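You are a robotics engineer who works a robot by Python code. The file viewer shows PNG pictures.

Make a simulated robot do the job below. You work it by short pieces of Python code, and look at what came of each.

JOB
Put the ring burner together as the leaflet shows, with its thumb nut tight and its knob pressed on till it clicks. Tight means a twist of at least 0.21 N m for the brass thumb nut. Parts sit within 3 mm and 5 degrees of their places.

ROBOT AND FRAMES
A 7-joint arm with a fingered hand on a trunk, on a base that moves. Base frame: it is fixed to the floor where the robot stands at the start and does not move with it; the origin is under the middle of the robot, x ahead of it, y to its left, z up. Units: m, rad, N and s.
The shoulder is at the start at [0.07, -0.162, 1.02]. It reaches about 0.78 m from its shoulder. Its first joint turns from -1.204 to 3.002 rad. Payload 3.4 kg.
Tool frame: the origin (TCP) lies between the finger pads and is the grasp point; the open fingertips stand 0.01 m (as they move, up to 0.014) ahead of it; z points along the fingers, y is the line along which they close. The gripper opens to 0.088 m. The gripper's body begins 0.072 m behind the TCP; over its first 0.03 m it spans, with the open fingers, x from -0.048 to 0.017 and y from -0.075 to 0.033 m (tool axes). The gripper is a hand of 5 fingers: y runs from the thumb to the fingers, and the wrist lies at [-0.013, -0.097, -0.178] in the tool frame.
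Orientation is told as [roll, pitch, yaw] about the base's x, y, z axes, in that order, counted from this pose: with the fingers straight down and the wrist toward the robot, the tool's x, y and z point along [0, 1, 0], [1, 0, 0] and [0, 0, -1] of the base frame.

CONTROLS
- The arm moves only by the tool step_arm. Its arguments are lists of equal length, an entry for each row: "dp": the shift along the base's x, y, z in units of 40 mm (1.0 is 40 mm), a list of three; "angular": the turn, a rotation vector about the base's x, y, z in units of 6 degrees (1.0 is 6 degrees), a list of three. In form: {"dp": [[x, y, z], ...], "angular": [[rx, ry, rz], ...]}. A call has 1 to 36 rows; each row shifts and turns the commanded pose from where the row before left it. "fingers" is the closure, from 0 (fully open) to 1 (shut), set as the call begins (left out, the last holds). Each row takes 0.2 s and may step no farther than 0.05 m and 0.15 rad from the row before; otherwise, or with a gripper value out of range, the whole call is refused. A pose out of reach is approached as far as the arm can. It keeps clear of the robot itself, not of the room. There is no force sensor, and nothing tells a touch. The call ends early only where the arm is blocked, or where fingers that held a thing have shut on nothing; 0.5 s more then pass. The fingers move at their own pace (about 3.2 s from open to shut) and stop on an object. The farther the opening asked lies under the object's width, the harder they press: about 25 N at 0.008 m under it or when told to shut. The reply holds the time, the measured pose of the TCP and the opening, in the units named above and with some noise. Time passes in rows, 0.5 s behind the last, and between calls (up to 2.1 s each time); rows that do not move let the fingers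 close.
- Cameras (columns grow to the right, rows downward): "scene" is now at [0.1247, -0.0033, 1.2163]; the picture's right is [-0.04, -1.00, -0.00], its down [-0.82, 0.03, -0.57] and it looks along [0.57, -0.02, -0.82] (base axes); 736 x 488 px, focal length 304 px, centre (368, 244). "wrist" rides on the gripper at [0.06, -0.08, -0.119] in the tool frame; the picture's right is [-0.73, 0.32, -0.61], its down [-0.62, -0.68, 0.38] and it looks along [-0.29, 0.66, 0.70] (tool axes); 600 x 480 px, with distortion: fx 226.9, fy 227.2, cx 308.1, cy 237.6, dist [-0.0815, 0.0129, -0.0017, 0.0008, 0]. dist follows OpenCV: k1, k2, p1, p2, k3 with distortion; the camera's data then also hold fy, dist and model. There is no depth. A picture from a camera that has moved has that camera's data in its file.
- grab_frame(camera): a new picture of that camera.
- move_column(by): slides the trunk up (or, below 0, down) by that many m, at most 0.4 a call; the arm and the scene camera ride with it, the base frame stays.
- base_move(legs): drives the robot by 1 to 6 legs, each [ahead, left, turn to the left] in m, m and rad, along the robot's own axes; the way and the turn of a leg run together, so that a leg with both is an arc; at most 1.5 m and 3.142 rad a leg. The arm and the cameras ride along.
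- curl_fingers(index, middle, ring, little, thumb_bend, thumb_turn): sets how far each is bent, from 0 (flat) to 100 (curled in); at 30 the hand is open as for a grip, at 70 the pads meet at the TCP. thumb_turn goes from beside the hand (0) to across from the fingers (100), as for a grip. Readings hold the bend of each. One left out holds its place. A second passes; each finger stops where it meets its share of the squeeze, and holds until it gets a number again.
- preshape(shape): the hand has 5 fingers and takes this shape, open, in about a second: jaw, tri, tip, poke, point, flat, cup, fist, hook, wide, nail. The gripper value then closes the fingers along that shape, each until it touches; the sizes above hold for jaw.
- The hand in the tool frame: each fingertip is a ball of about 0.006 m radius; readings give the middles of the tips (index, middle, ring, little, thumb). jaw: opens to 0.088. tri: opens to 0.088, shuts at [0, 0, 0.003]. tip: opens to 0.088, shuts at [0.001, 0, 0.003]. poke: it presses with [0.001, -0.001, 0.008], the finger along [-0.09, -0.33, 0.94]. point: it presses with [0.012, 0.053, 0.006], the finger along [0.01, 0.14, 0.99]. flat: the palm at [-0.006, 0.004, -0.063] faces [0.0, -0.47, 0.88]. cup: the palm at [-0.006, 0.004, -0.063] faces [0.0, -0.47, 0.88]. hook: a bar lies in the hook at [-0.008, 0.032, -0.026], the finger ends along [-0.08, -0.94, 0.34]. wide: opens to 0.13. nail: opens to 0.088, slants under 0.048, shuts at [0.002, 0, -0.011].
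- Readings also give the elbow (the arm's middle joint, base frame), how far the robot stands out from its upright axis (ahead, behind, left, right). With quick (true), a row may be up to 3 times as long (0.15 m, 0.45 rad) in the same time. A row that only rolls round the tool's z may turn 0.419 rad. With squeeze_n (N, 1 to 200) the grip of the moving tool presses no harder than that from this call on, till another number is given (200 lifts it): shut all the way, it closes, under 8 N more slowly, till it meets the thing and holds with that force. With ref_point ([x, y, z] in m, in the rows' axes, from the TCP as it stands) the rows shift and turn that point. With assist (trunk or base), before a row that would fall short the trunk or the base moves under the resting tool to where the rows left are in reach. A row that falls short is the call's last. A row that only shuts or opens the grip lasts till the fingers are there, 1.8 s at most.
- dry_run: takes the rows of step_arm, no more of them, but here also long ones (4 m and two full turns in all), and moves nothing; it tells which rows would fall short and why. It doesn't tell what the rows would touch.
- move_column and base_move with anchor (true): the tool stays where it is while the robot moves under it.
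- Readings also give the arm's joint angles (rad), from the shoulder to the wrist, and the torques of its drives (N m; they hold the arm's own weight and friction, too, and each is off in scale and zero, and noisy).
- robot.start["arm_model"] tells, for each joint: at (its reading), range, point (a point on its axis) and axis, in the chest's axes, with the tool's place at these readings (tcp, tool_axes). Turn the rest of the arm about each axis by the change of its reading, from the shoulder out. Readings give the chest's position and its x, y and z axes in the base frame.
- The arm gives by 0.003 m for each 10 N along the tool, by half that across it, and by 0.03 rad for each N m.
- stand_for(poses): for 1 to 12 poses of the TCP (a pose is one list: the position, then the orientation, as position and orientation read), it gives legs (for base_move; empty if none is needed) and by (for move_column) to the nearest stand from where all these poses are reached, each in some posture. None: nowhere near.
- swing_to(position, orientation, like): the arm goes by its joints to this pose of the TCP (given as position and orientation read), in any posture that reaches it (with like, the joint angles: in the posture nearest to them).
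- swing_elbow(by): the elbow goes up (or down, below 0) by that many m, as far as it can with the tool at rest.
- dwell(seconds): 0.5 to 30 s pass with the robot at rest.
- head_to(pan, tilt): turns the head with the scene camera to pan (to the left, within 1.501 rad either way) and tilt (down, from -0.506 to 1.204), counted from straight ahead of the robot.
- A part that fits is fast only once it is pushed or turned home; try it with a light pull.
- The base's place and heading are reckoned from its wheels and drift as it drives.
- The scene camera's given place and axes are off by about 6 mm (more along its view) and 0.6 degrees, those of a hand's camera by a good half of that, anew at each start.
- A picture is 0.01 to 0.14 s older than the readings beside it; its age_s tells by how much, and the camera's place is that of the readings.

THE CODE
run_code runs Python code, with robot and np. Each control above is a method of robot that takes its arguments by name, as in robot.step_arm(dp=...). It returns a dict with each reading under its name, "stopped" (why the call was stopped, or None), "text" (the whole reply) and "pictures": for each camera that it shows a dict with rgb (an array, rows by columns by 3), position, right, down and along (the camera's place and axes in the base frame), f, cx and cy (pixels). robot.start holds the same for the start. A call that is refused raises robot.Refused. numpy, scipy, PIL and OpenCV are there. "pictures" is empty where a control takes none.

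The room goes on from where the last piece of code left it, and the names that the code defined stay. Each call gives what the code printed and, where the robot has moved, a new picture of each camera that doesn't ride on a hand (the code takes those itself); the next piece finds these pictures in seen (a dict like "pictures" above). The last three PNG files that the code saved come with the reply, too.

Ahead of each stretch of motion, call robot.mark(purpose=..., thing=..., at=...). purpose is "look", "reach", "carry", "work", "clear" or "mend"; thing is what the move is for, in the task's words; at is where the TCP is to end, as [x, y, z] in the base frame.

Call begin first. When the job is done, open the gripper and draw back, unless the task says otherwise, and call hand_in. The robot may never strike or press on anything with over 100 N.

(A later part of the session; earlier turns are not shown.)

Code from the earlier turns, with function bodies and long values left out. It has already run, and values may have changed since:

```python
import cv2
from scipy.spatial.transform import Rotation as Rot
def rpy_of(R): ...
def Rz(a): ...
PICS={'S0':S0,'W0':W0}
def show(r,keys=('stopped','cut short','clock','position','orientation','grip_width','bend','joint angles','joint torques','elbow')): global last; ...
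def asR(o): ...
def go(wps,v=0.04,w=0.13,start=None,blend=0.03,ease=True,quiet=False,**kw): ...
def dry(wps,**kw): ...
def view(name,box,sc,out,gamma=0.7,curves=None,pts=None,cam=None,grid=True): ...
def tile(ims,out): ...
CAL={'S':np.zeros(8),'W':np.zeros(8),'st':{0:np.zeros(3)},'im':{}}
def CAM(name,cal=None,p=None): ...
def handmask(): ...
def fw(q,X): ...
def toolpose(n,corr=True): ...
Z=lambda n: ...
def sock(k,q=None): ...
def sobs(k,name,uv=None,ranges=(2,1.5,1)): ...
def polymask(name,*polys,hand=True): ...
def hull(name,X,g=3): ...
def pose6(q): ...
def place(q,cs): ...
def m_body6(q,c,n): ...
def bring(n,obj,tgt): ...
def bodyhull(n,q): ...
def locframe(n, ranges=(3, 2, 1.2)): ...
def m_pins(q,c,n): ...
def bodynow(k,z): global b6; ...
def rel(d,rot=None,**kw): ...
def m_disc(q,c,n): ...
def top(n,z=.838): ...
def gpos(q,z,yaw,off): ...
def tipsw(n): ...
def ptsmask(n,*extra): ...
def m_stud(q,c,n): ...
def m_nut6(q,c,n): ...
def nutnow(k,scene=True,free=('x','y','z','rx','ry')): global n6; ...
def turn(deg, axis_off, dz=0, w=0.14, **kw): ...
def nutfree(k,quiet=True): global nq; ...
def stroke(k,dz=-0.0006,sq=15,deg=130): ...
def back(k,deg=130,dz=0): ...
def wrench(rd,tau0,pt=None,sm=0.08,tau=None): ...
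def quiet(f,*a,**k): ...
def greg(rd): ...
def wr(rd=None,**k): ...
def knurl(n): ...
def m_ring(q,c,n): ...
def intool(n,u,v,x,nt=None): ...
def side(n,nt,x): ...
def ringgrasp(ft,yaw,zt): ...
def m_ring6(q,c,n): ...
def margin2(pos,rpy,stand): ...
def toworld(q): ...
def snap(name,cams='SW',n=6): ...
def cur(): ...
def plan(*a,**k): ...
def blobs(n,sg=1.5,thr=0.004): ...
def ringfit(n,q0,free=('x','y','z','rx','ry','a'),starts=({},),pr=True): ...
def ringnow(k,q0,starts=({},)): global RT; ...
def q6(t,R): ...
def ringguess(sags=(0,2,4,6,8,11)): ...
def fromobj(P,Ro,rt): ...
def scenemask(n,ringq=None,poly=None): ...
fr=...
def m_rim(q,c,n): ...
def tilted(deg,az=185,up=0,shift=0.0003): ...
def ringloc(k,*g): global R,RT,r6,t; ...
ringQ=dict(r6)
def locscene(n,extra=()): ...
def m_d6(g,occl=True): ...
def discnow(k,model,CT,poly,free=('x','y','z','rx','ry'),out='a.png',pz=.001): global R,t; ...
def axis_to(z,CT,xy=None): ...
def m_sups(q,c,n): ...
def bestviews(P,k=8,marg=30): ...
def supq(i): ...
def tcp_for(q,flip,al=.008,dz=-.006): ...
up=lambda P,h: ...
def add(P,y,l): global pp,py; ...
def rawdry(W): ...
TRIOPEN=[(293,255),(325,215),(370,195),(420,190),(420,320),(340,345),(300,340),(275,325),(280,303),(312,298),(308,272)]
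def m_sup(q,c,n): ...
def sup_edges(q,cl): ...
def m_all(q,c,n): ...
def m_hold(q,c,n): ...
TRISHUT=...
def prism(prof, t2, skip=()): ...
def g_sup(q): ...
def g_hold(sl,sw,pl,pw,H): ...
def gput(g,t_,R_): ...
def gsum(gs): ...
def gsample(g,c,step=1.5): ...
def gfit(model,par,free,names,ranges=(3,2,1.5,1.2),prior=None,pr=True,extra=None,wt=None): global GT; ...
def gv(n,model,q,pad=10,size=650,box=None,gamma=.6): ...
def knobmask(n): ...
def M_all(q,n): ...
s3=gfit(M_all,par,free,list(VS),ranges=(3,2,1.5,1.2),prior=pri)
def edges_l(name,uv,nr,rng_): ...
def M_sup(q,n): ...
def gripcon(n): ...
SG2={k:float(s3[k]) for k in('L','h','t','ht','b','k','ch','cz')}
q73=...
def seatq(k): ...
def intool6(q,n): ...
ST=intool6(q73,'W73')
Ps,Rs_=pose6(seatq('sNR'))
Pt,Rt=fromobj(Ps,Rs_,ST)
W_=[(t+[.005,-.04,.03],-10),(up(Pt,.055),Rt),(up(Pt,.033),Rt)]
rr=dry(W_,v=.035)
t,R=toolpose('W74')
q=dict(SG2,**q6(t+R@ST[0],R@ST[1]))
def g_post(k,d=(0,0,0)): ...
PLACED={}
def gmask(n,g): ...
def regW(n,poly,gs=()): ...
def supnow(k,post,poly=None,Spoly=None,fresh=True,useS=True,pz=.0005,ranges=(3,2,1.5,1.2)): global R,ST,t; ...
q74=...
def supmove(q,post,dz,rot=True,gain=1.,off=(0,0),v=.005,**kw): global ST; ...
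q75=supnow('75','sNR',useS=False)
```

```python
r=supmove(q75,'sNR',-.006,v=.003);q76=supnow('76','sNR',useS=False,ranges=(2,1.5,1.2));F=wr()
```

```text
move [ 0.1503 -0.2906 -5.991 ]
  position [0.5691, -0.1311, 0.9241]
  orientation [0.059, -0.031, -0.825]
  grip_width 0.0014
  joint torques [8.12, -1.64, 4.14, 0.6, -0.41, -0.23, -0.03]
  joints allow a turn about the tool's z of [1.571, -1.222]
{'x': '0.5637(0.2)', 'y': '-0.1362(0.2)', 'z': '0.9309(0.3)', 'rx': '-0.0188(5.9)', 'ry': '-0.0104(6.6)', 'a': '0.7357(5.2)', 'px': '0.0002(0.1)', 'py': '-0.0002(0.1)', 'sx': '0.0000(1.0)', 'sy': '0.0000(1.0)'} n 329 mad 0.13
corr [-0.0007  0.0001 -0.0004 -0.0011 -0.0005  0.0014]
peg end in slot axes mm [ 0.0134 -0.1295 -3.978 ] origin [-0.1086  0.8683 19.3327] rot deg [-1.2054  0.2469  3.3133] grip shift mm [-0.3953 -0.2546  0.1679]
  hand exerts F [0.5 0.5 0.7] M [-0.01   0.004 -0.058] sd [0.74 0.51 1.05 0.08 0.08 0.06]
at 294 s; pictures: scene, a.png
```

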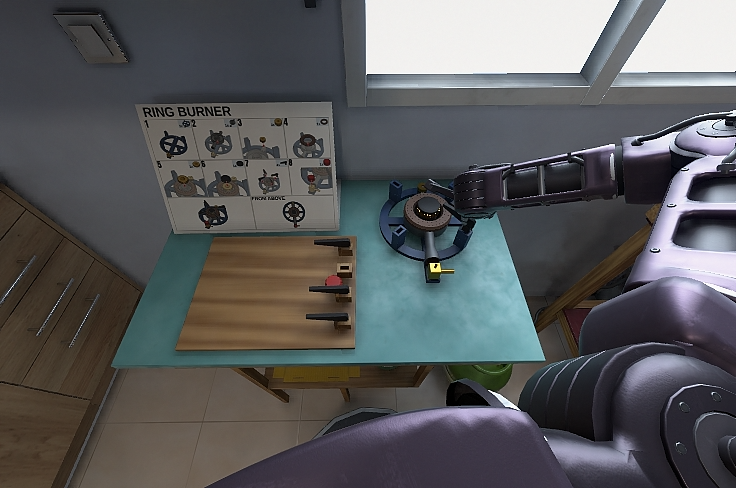

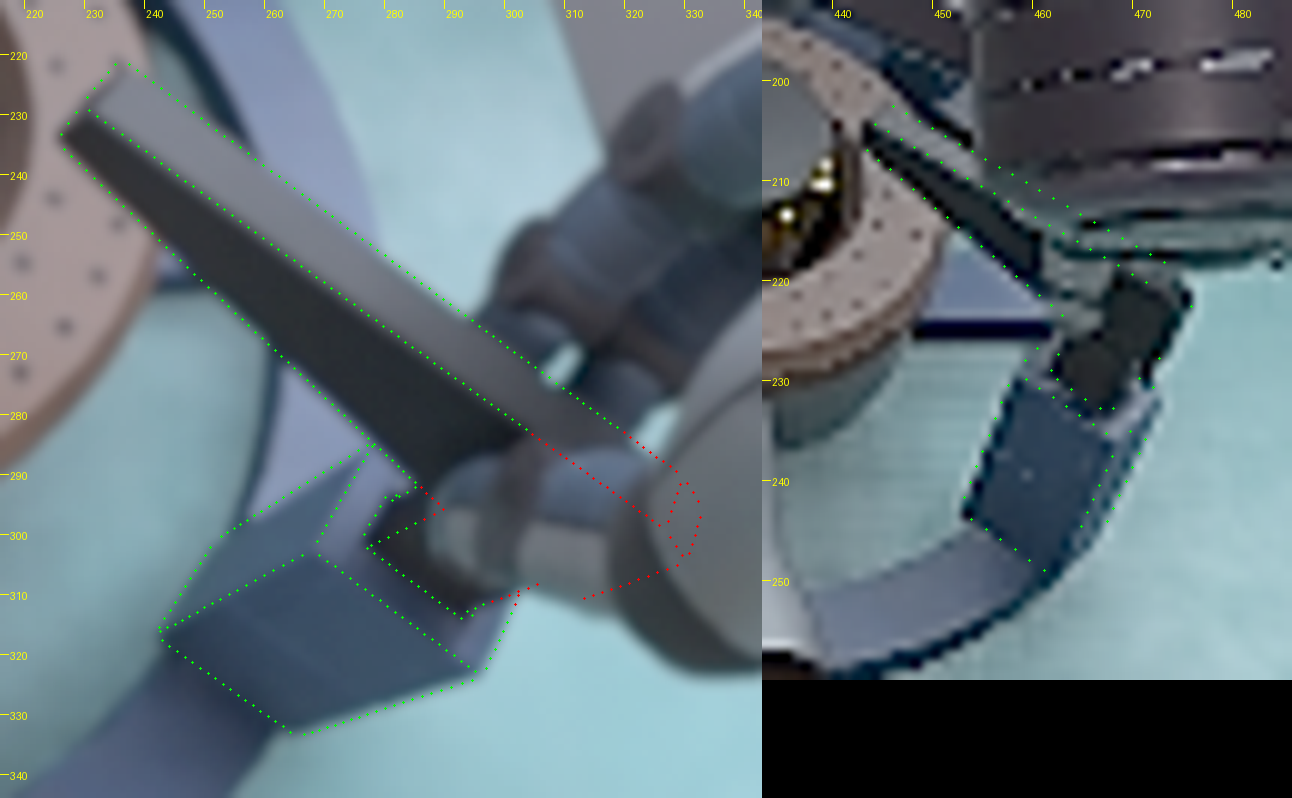

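```python
for k in('73','74','75','76'):print(PICS['W'+k]['rd']['bend'],PICS['W'+k]['rd']['fingertips'])
r=supmove(q76,'sNR',-.010,v=.004);q77=supnow('77','sNR',useS=False,ranges=(3,2,1.5,1.2));F=wr()
```

```text
[69.0, 70.0, 100.0, 100.0, 69.0, 100.0] [[0.0062, 0.0071, 0.0021], [-0.0074, 0.0062, 0.0031], [-0.0207, -0.0034, -0.0549], [-0.0313, -0.005, -0.0593], [0.0003, -0.008, 0.0021]]
[70.0, 70.0, 100.0, 100.0, 69.0, 100.0] [[0.0062, 0.0071, 0.0021], [-0.0089, 0.0064, 0.0029], [-0.0207, -0.0034, -0.0549], [-0.0313, -0.005, -0.0593], [-0.0012, -0.0078, 0.0032]]
[70.0, 70.0, 100.0, 100.0, 69.0, 100.0] [[0.0064, 0.0073, 0.0034], [-0.0086, 0.0062, 0.0029], [-0.0207, -0.0034, -0.0549], [-0.0313, -0.005, -0.0593], [-0.0021, -0.0083, 0.0028]]
[70.0, 70.0, 100.0, 100.0, 69.0, 100.0] [[0.0074, 0.0061, 0.003], [-0.0068, 0.0059, 0.0031], [-0.0207, -0.0034, -0.0549], [-0.0313, -0.005, -0.0593], [-0.0021, -0.0083, 0.0028]]
move [ 0.6256 -1.0753 -9.9618]
  position [0.571, -0.1342, 0.914]
  orientation [0.063, -0.012, -0.882]
  grip_width 0.0018
  joint torques [8.58, -1.37, 4.06, 0.34, -0.37, -0.31, -0.03]
  joints allow a turn about the tool's z of [1.571, -1.222]
{'x': '0.5646(0.2)', 'y': '-0.1376(0.3)', 'z': '0.9210(0.5)', 'rx': '0.0066(10.1)', 'ry': '0.0015(17.0)', 'a': '0.6848(12.4)', 'px': '0.0002(0.1)', 'py': '-0.0003(0.1)', 'sx': '0.0000(1.0)', 'sy': '0.0000(1.0)'} n 290 mad 0.08
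corr [-0.0021 -0.0007  0.0007 -0.0001 -0.0018  0.0032]
peg end in slot axes mm [  0.1259  -0.3417 -13.8826] origin [-0.3148 -0.6372  9.4357] rot deg [ 0.3496 -0.1692  0.4001] grip shift mm [-0.1861  0.0114 -0.0168]
  hand exerts F [0.5 0.2 0.9] M [-0.005  0.022 -0.074] sd [0.72 0.51 1.06 0.08 0.08 0.06]
at 295 s; pictures: scene, a.png
```

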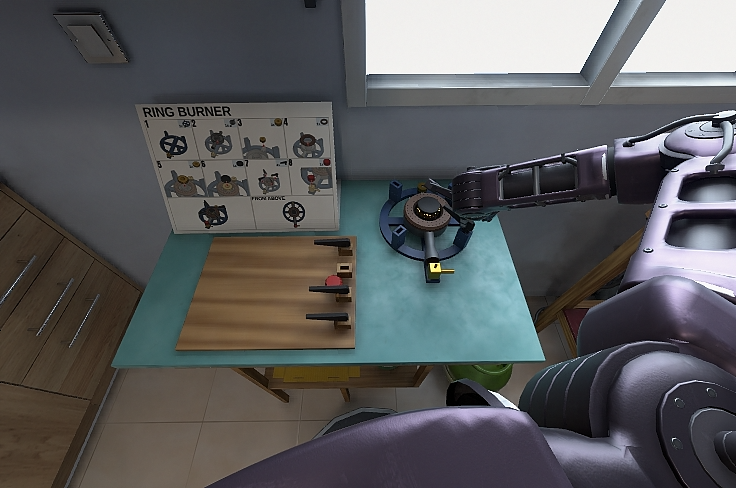

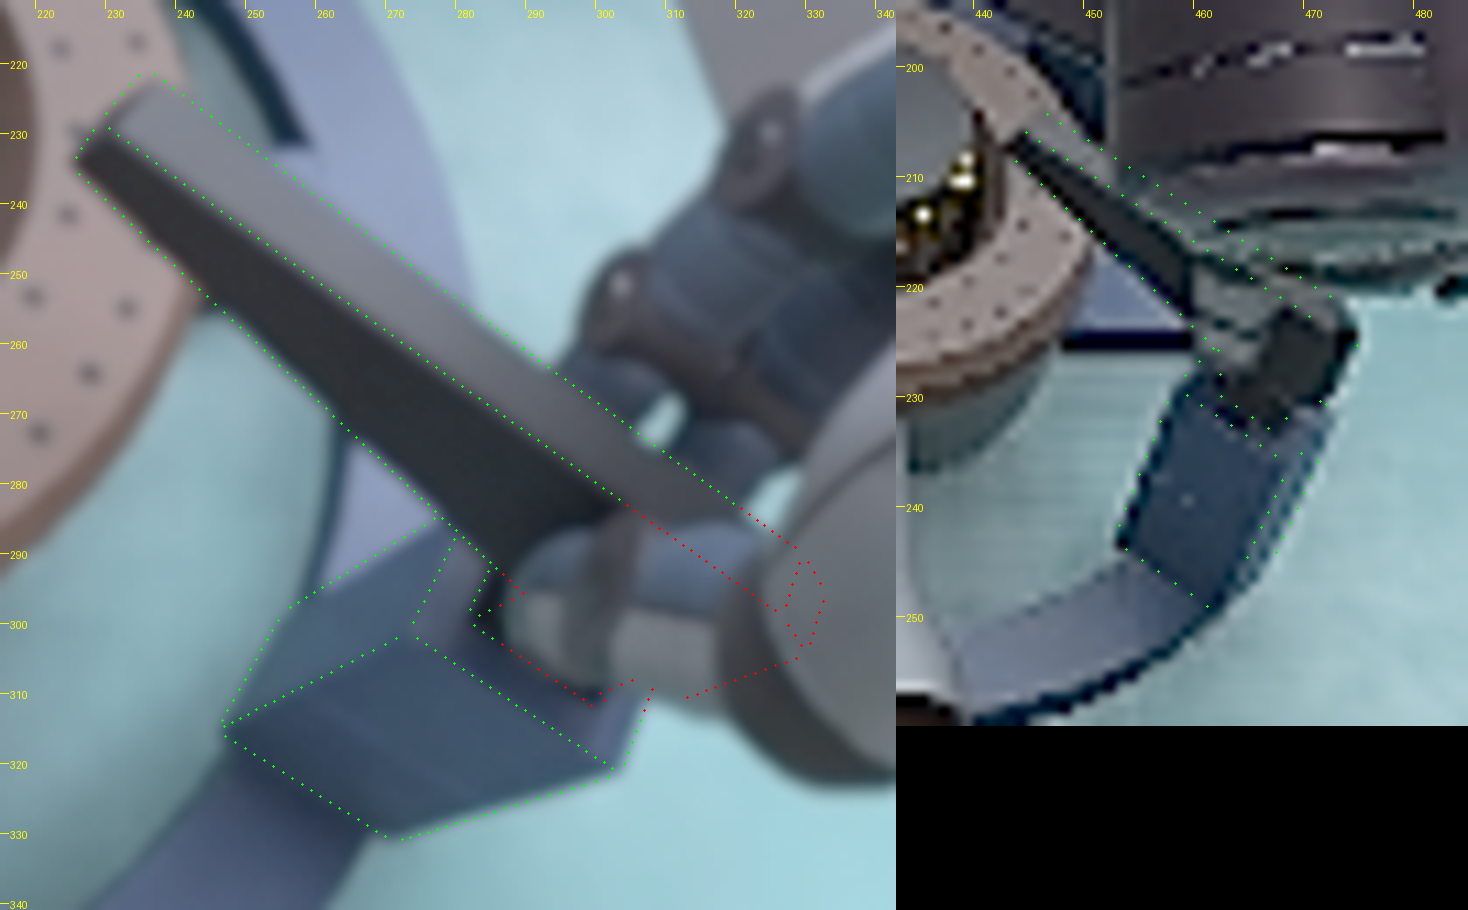

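```python
r=supmove(q77,'sNR',-.0115,rot=False,v=.004);q78=supnow('78','sNR',useS=False,pz=.001);F=wr()
```

```text
move [ -0.3124   0.1873 -11.5   ]
  position [0.5709, -0.1339, 0.9028]
  orientation [0.063, -0.012, -0.882]
  grip_width 0.0014
  joint torques [8.51, -0.72, 3.84, 1.01, -0.32, -0.01, -0.05]
  joints allow a turn about the tool's z of [1.745, -1.222]
{'x': '0.5643(0.3)', 'y': '-0.1369(0.4)', 'z': '0.9102(0.6)', 'rx': '0.0008(10.1)', 'ry': '-0.0029(16.4)', 'a': '0.6744(12.4)', 'px': '0.0003(0.1)', 'py': '-0.0004(0.2)', 'sx': '0.0000(1.0)', 'sy': '0.0000(1.0)'} n 269 mad 0.07
corr [ 0.0007 -0.0012  0.0005 -0.0004  0.0015  0.0015]
peg end in slot axes mm [  0.317    0.1094 -24.7268] origin [-0.1139  0.1665 -1.4076] rot deg [-0.0666 -0.1563 -0.1933] grip shift mm [-0.0473 -0.0042 -0.1022]
  hand exerts F [ 0.4  1.4 -0. ] M [ 0.006 -0.009 -0.018] sd [0.72 0.5  1.08 0.08 0.07 0.06]
at 296 s; pictures: scene, a.png
```

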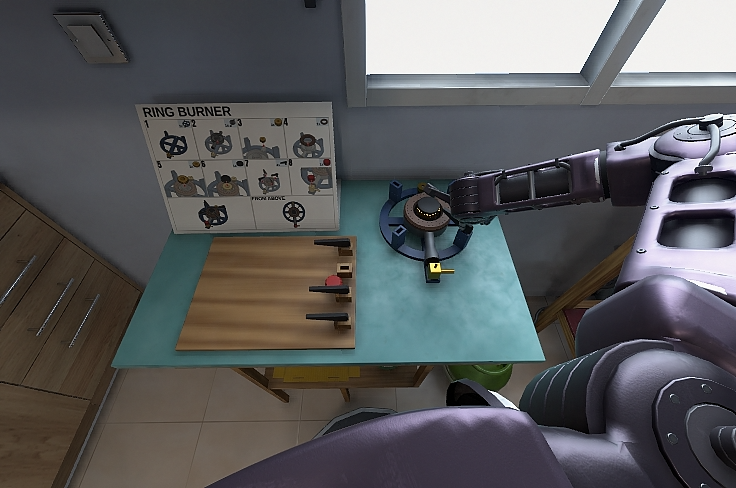

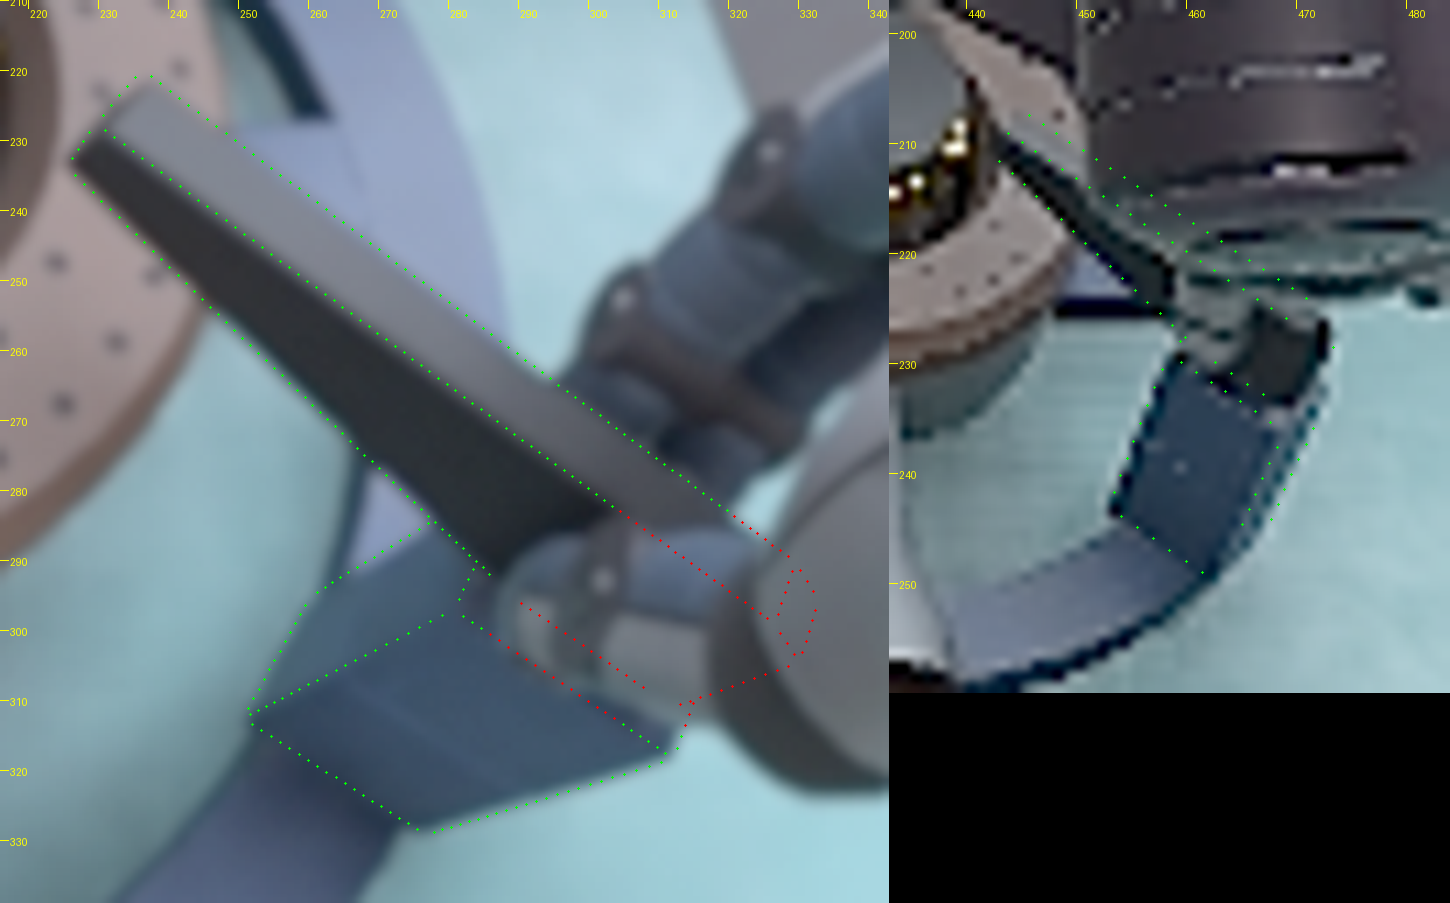

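```python
robot.mark(purpose='work',thing='pan support',at=[0.571,-0.133,0.901])
r=supmove(q78,'sNR',-.002,rot=False,gain=0,v=.002);q79=supnow('79','sNR',useS=False,pz=.001);F=wr()
```

```text
move [ 0.  0. -2.]
  position [0.5695, -0.1336, 0.9019]
  orientation [0.066, -0.013, -0.883]
  grip_width 0.0014
  joint torques [6.2, -1.26, 2.92, 0.92, 0.04, 0.44, -0.09]
  joints allow a turn about the tool's z of [1.745, -1.222]
{'x': '0.5641(0.3)', 'y': '-0.1370(0.4)', 'z': '0.9100(0.6)', 'rx': '0.0109(10.0)', 'ry': '-0.0155(16.5)', 'a': '0.6798(12.3)', 'px': '0.0003(0.1)', 'py': '-0.0003(0.2)', 'sx': '0.0000(1.0)', 'sy': '0.0000(1.0)'} n 279 mad 0.09
corr [-0.0002 -0.0003  0.0001  0.0008  0.0003  0.0018]
peg end in slot axes mm [  0.8173   0.071  -24.9067] origin [-0.3894  0.1298 -1.6008] rot deg [-0.0721 -1.0824  0.1229] grip shift mm [-0.0882  0.0799 -0.4079]
  hand exerts F [ 1.8  1.9 -6.6] M [ 0.005  0.019 -0.015] sd [0.73 0.5  1.08 0.08 0.07 0.06]
at 297 s; pictures: scene, a.png
```

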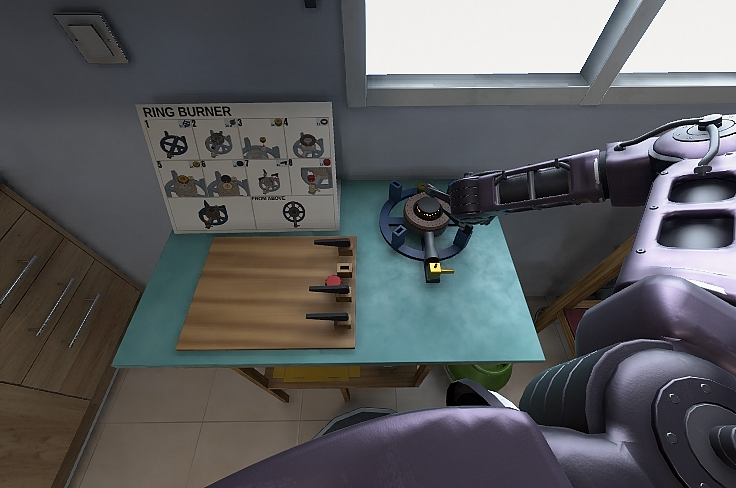

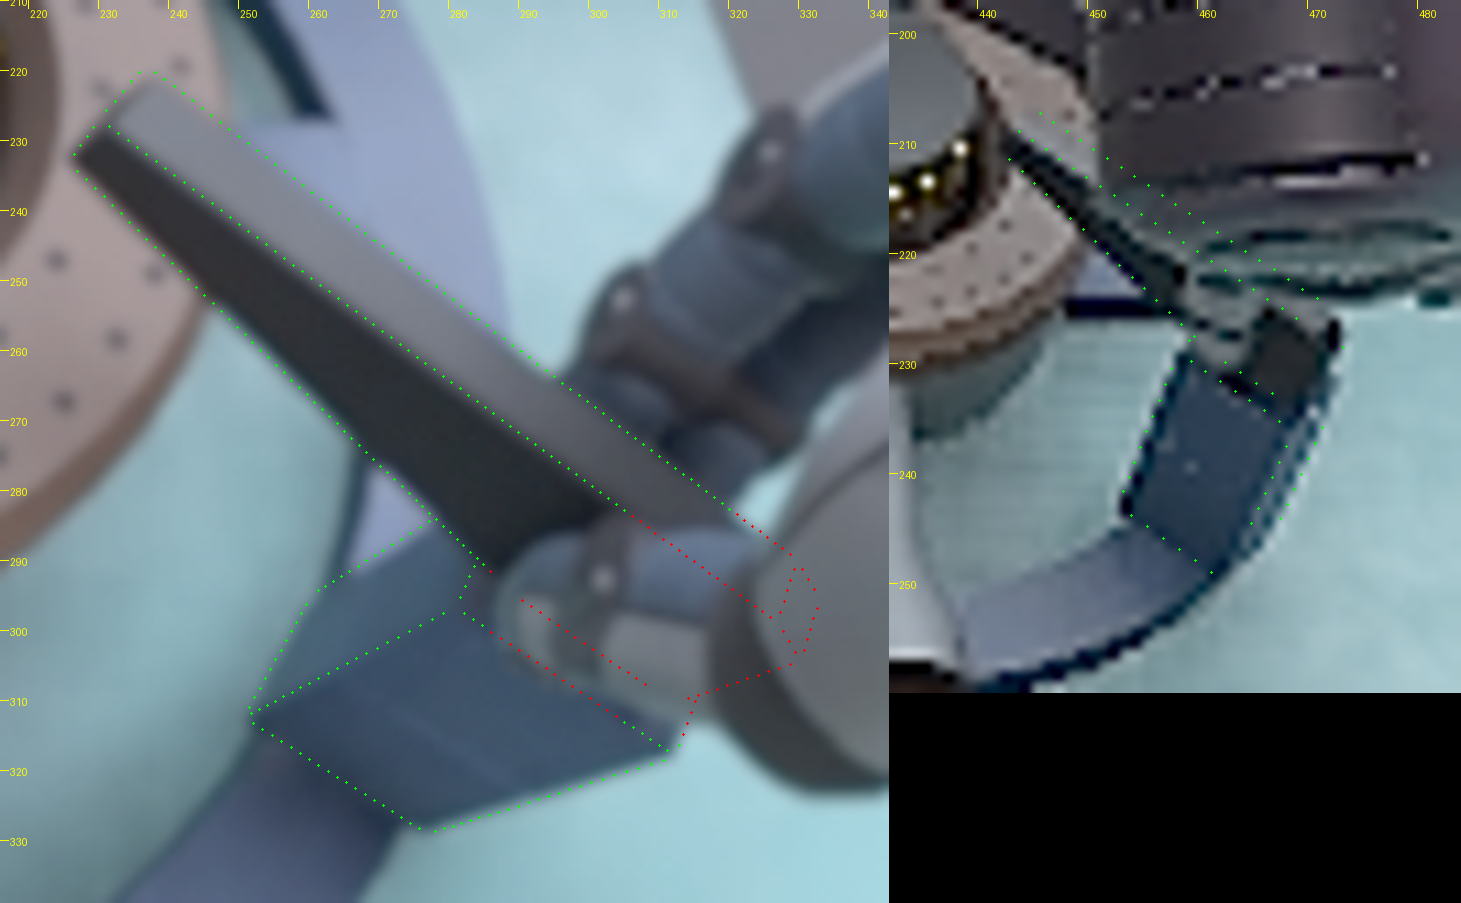

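```python
PLACED['sNR']=dict(seatq('sNR'),z=.9102)
t,R=cur();robot.mark(purpose='clear',thing='pan support',at=up(t,.03).tolist())
r=robot.step_arm(**Z(1),fingers=0.72);show(r,('stopped','grip_width'))
snap('80')
P4=np.array([.574,.151,.872])
if r['grip_width']>.017:
    robot.mark(purpose='reach',thing='pan support',at=P4.tolist())
    t,R=cur();W_=[(up(t,.05),R),(up(P4,.065),-3),(up(P4,.028),-3)]
    rr=dry(W_,v=.035,blend=.025)
    if 'every row' in rr['text']: r=go(W_,v=.035,blend=.025)
snap('81')
q=PLACED['sNR'];locscene('S81')
tile([gv('W80',M_sup,q,size=800),gv('S81',M_sup,q,pad=25,size=700)],'a.png');view('W81',(0,0,600,480),2,'b.png')
```

```text
grip_width 0.0265
  joints allow a turn about the tool's z of [1.745, -1.222]
13 every row is in reach
fingertips at the last pose, as now bent (base frame): [[0.593, 0.155, 0.898], [0.593, 0.141, 0.898], [0.568, 0.129, 0.948], [0.567, 0.119, 0.954], [0.555, 0.151, 0.899]]
  clock 301.2
  position [0.5754, 0.1495, 0.9005]
  orientation [0.002, 0.005, -0.06]
  grip_width 0.0264
  bend [59.0, 59.0, 95.0, 96.0, 58.0, 100.0]
  joint angles [1.557, 0.496, -2.18, 1.803, 0.681, -1.15, 2.012]
  joint torques [11.46, 0.01, 3.79, 0.59, -0.38, -0.21, -0.04]
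  elbow [0.4529, -0.068, 1.2293]
  joints allow a turn about the tool's z of [1.571, -1.047]
at 301 s; pictures: scene, a.png, b.png
```

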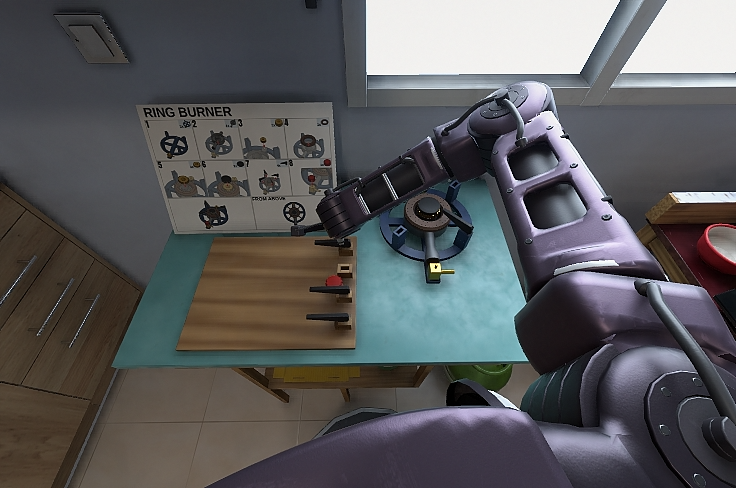

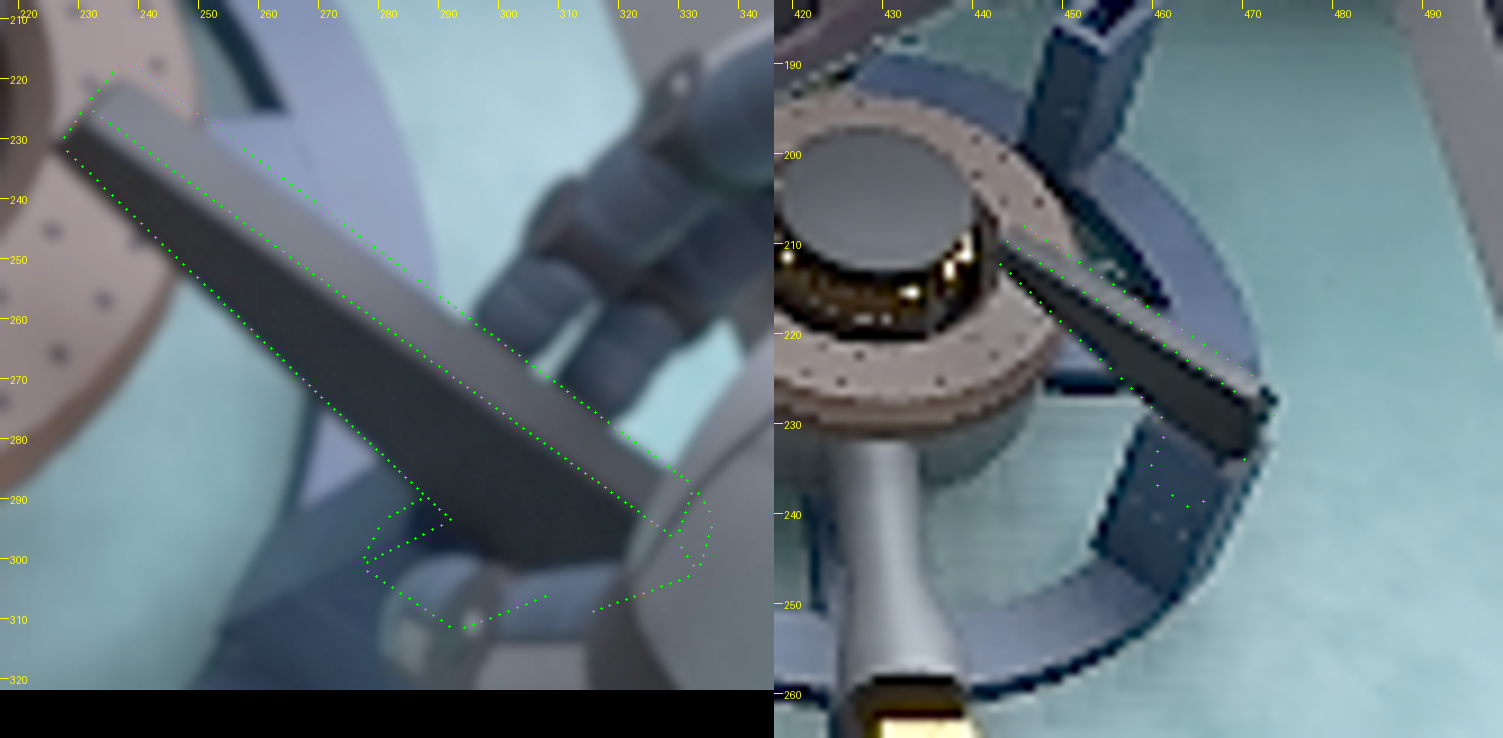

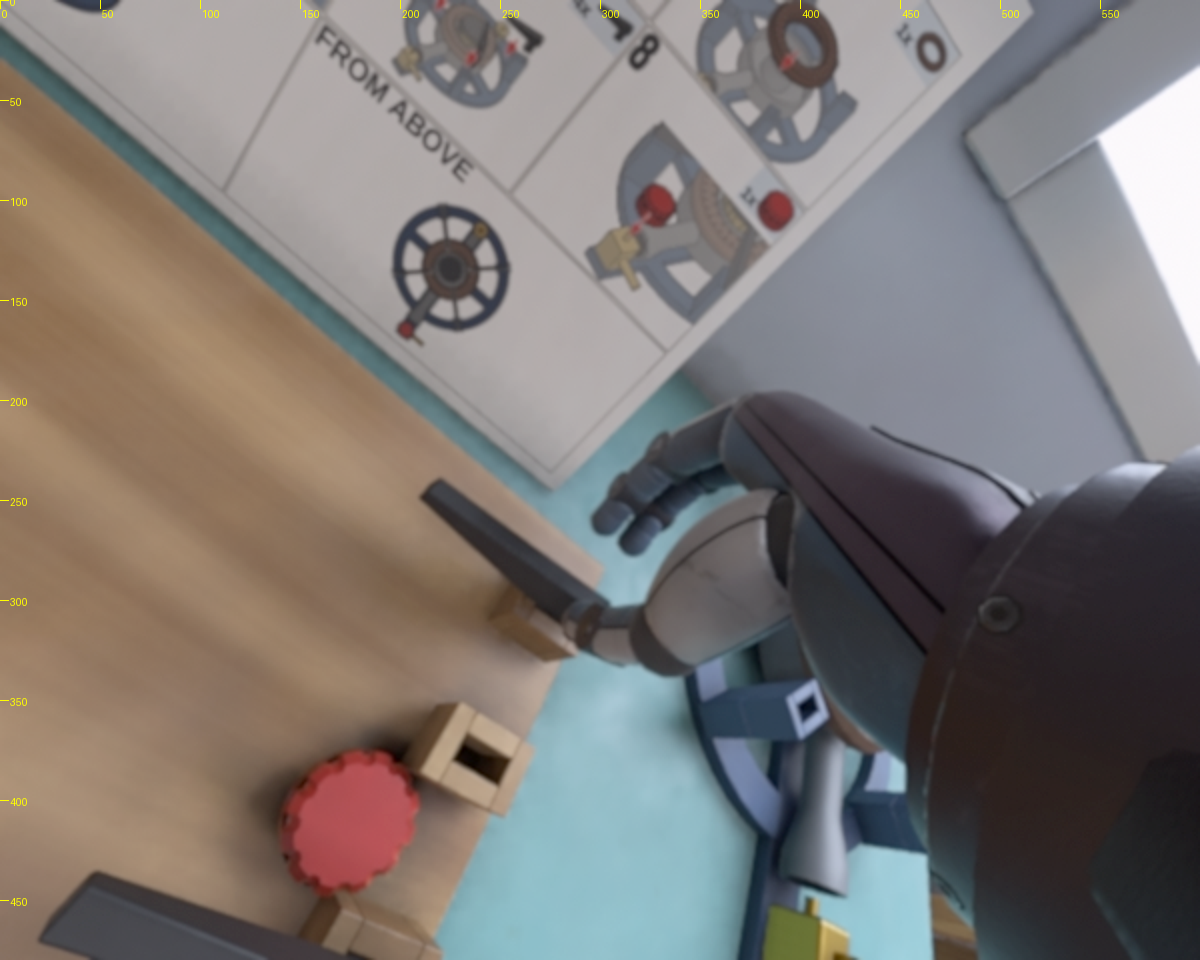

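```python
def holdC(i): return np.array([s3['x'],s3['y'],s3['zh']])+Rz(s3['ah'])@[0,-(i-3)*s3['pitch'],0]
def M_board(full,empty):
    def M(q,n):
        d=np.array([q['dx'],q['dy'],q['dz']]);gs=[];g=dict(s3,**SG2)
        for i in full+empty:
            C=holdC(i)+d;gs.append(gput(g_hold(g['sl'],g['sw'],g['pl'],g['pw'],g['H']),C,Rz(g['ah'])))
            if i in full:
                Rs=Rz(g['a%d'%i])@Rot.from_rotvec([0,g['ry'],0]).as_matrix();gs.append(gput(g_sup(g),C+Rs@[0,0,g['h']],Rs))
        return gsum(gs)
    return M
def boardoff(n,full,empty,poly=None):
    polymask(n,poly or TRIOPEN,hand=False);knobmask(n);M=M_board(full,empty)
    q=gfit(M,dict(dx=-.001,dy=0,dz=0),['dx','dy','dz'],[n],ranges=(4,3,2,1.2),prior=dict(dz=.001));tile([gv(n,M,q,size=900)],'b.png');return np.array([q['dx'],q['dy'],q['dz']])
d=boardoff('W81',[4],[3]);t,R=toolpose('W81')
G=holdC(4)+d+Rz(s3['ah'])@[.009,0,.0165]+R@[0,.0006,0];print(G,G-t)
if np.abs((G-t)[:2]).max()<.005:
    r=rel(G-t,v=.012,fingers=0.78,quiet=True)
    snap('82a','W')
    r=robot.step_arm(**Z(1),fingers=1.0,squeeze_n=20);show(r,('stopped','grip_width','bend','fingertips','position'))
    snap('82');wr()
    tile([view('W82a',(170,200,350,350),5,None),view('W82',(170,200,350,350),5,None)],'a.png')
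```

```text
{'dx': '-0.0016(0.0)', 'dy': '-0.0003(0.1)', 'dz': '-0.0006(0.1)'} n 402 mad 0.19
[0.5735 0.1519 0.8718] [-0.0016  0.0005 -0.0285]
  position [0.5739, 0.1504, 0.8727]
  orientation [0.002, 0.005, -0.06]
  grip_width 0.019
  joint torques [11.81, -0.01, 3.74, 0.86, -0.31, -0.22, -0.06]
  joints allow a turn about the tool's z of [1.571, -2.618]
  position [0.5738, 0.1498, 0.8734]
  grip_width 0.0023
  bend [69.0, 69.0, 98.0, 99.0, 68.0, 100.0]
  fingertips [[0.007, 0.0066, 0.0028], [-0.0053, 0.0069, 0.0028], [-0.0212, -0.006, -0.0497], [-0.0297, -0.0071, -0.0551], [0.0006, -0.0082, 0.0026]]
  joints allow a turn about the tool's z of [1.571, -2.618]
  hand exerts F [-0.7  1.7  0.6] M [ 0.016 -0.02  -0.026] sd [0.71 0.56 1.11 0.08 0.07 0.06]
at 304 s; pictures: scene, b.png, a.png
```

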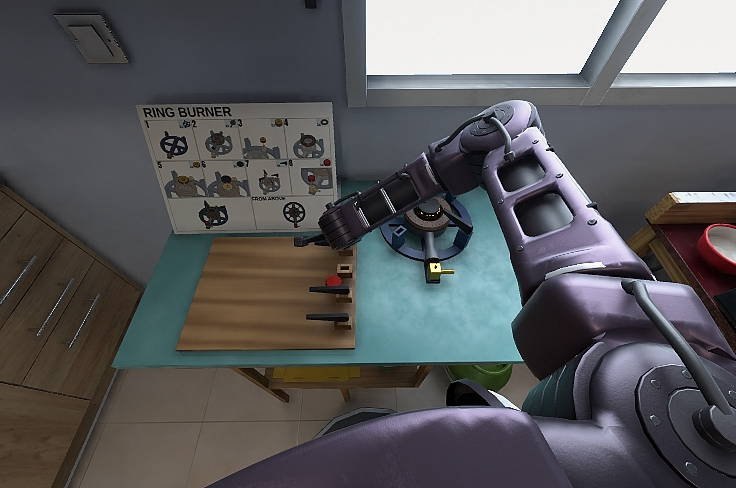

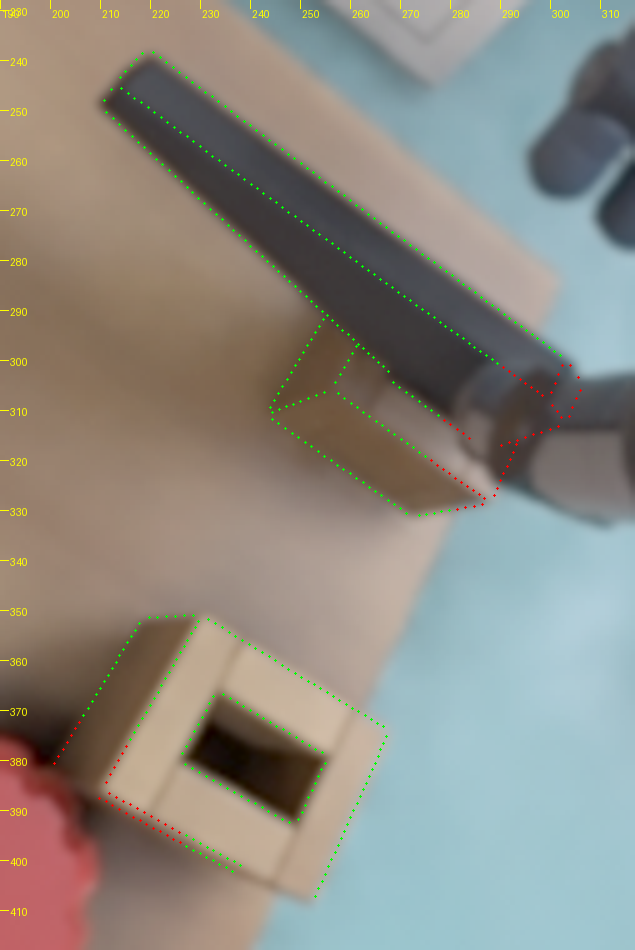

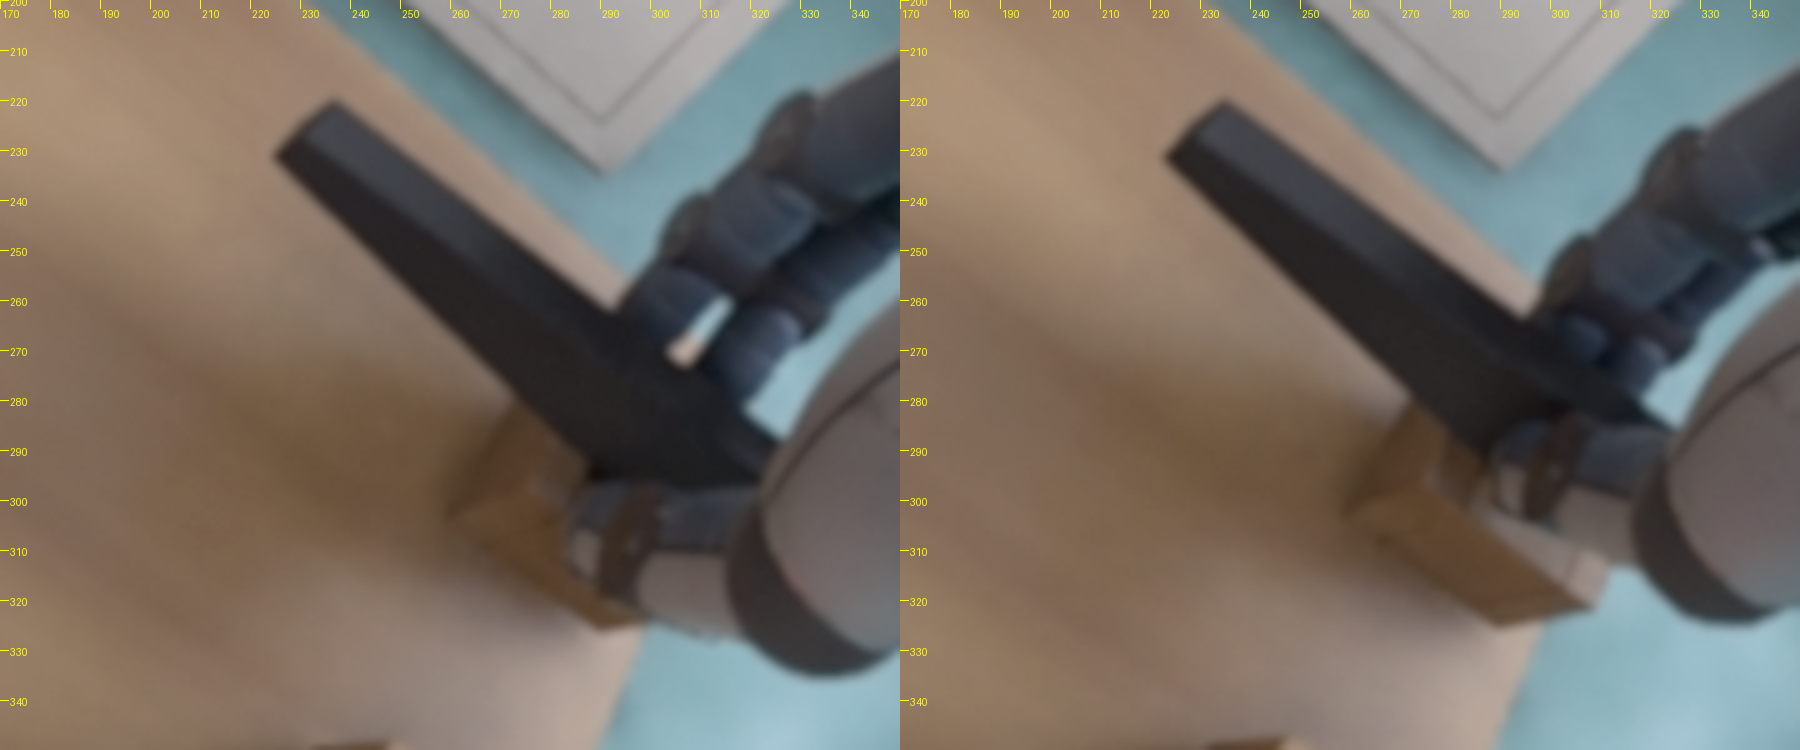

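```python
def heldinholder(n,i,empty,poly=None):
    polymask(n,poly or TRISHUT,hand=False);knobmask(n);g=dict(s3,**SG2)
    Rs=Rz(g['a%d'%i])@Rot.from_rotvec([0,g['ry'],0]).as_matrix();q=dict(SG2,**q6(holdC(i)+[-.001,0,0]+Rs@[0,0,g['h']],Rs),dx=-.001,dy=0,dz=0)
    def M(q,nn): return gsum([M_sup(q,nn)]+[gput(g_hold(g['sl'],g['sw'],g['pl'],g['pw'],g['H']),holdC(j)+[q['dx'],q['dy'],q['dz']],Rz(g['ah'])) for j in [i]+empty])
    def ex(q):
        tq,Rq=pose6(q);C=holdC(i)+[q['dx'],q['dy'],q['dz']];Rh=Rz(g['ah'])
        return list((Rh.T@(tq+Rq@[0,0,-q['h']]-C))/[.0005,.0005,.0003])+list((Rh.T@(tq+Rq@[0,0,-q['pb']]-C)-[-.0013,0,0])[:2]/.0006)
    q=gfit(M,q,['x','y','z','rx','ry','a','dx','dy','dz'],[n],ranges=(5,4,3,2,1.2),extra=ex,prior=dict(dz=.001))
    tile([gv(n,M,q,size=800)],'c.png');st=intool6(q,n);print(st);return st
ST=heldinholder('W82',4,[3])
Ps,Rs_=pose6(seatq('sFR'));Pt,Rt=fromobj(Ps,Rs_,ST);print(Pt,np.degrees(rpy_of(Rt)))
robot.mark(purpose='carry',thing='pan support',at=Pt.tolist())
def chain(parts):
    # parts: (waypoints, kwargs); one flowing list of rows
    dp=[];an=[];st=cur()
    for W_,k in parts:
        a,b=plan(W_,start=st,**k);dp+=a;an+=b;o=[w[1] for w in W_ if w[1] is not None];st=(np.array(W_[-1][0]),asR(o[-1]) if o else st[1])
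    return dp,an
def run(rows,**kw):
    dp,an=rows;rr=robot.dry_run(dp=dp,angular=an);print(len(dp),rr['text'].split('\n')[0])
    if 'every row' not in rr['text']: print(rr['text']);return None
    r=robot.step_arm(dp=dp,angular=an,**kw);show(r);return r
t,R=cur()
r=run(chain([([(up(t,.004),R)],dict(v=.004,ease=False)),([(up(t,.034),R)],dict(v=.0101,ease=False)),([(up(t,.075),R),(up(Pt,.062),Rt),(up(Pt,.031),Rt)],dict(v=.035,blend=.025))]))
if r and not r['stopped']: q83=supnow('83','sFR',useS=False,ranges=(5,4,3,2,1.2))
```

```text
{'x': '0.5732(0.3)', 'y': '0.1455(0.2)', 'z': '0.8808(0.3)', 'rx': '-0.0650(10.1)', 'ry': '0.0325(6.5)', 'a': '1.5005(7.3)', 'dx': '-0.0014(0.0)', 'dy': '0.0009(0.1)', 'dz': '0.0004(0.2)'} n 435 mad 0.17
(array([-0.0063, -0.    , -0.0082]), array([[ 0.9976,  0.0114,  0.0682],
       [ 0.0097, -0.9996,  0.0256],
       [ 0.0685, -0.0249, -0.9973]]))
[ 0.7118 -0.1476  0.9038] [ 3.9111 -1.4687 39.3899]
18 every row is in reach
  clock 308.9
  position [0.7105, -0.1508, 0.9337]
  orientation [0.069, -0.026, 0.685]
  grip_width 0.0029
  bend [69.0, 69.0, 100.0, 100.0, 68.0, 100.0]
  joint angles [1.264, 0.899, -1.593, 0.609, 2.328, -0.892, -1.065]
  joint torques [12.11, 3.28, 2.72, 0.26, 0.45, 0.26, -0.03]
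  elbow [0.3994, -0.1862, 1.1818]
  joints allow a turn about the tool's z of [0.349, 0.0]
{'x': '0.7153(0.5)', 'y': '-0.1528(0.4)', 'z': '0.9406(0.4)', 'rx': '0.0131(14.7)', 'ry': '0.0300(14.8)', 'a': '2.3352(14.3)', 'px': '-0.0001(0.1)', 'py': '-0.0001(0.1)', 'sx': '0.0000(1.0)', 'sy': '0.0000(1.0)'} n 296 mad 0.17
corr [-0.0017 -0.0007 -0.0005  0.0007 -0.0022 -0.0019]
peg end in slot axes mm [2.3849 1.0685 5.7757] origin [ 0.691   0.3158 29.061 ] rot deg [ 0.7952 -1.7022  4.9534] grip shift mm [-0.3366  0.1252 -0.0226]
at 309 s; pictures: scene, c.png, a.png
```

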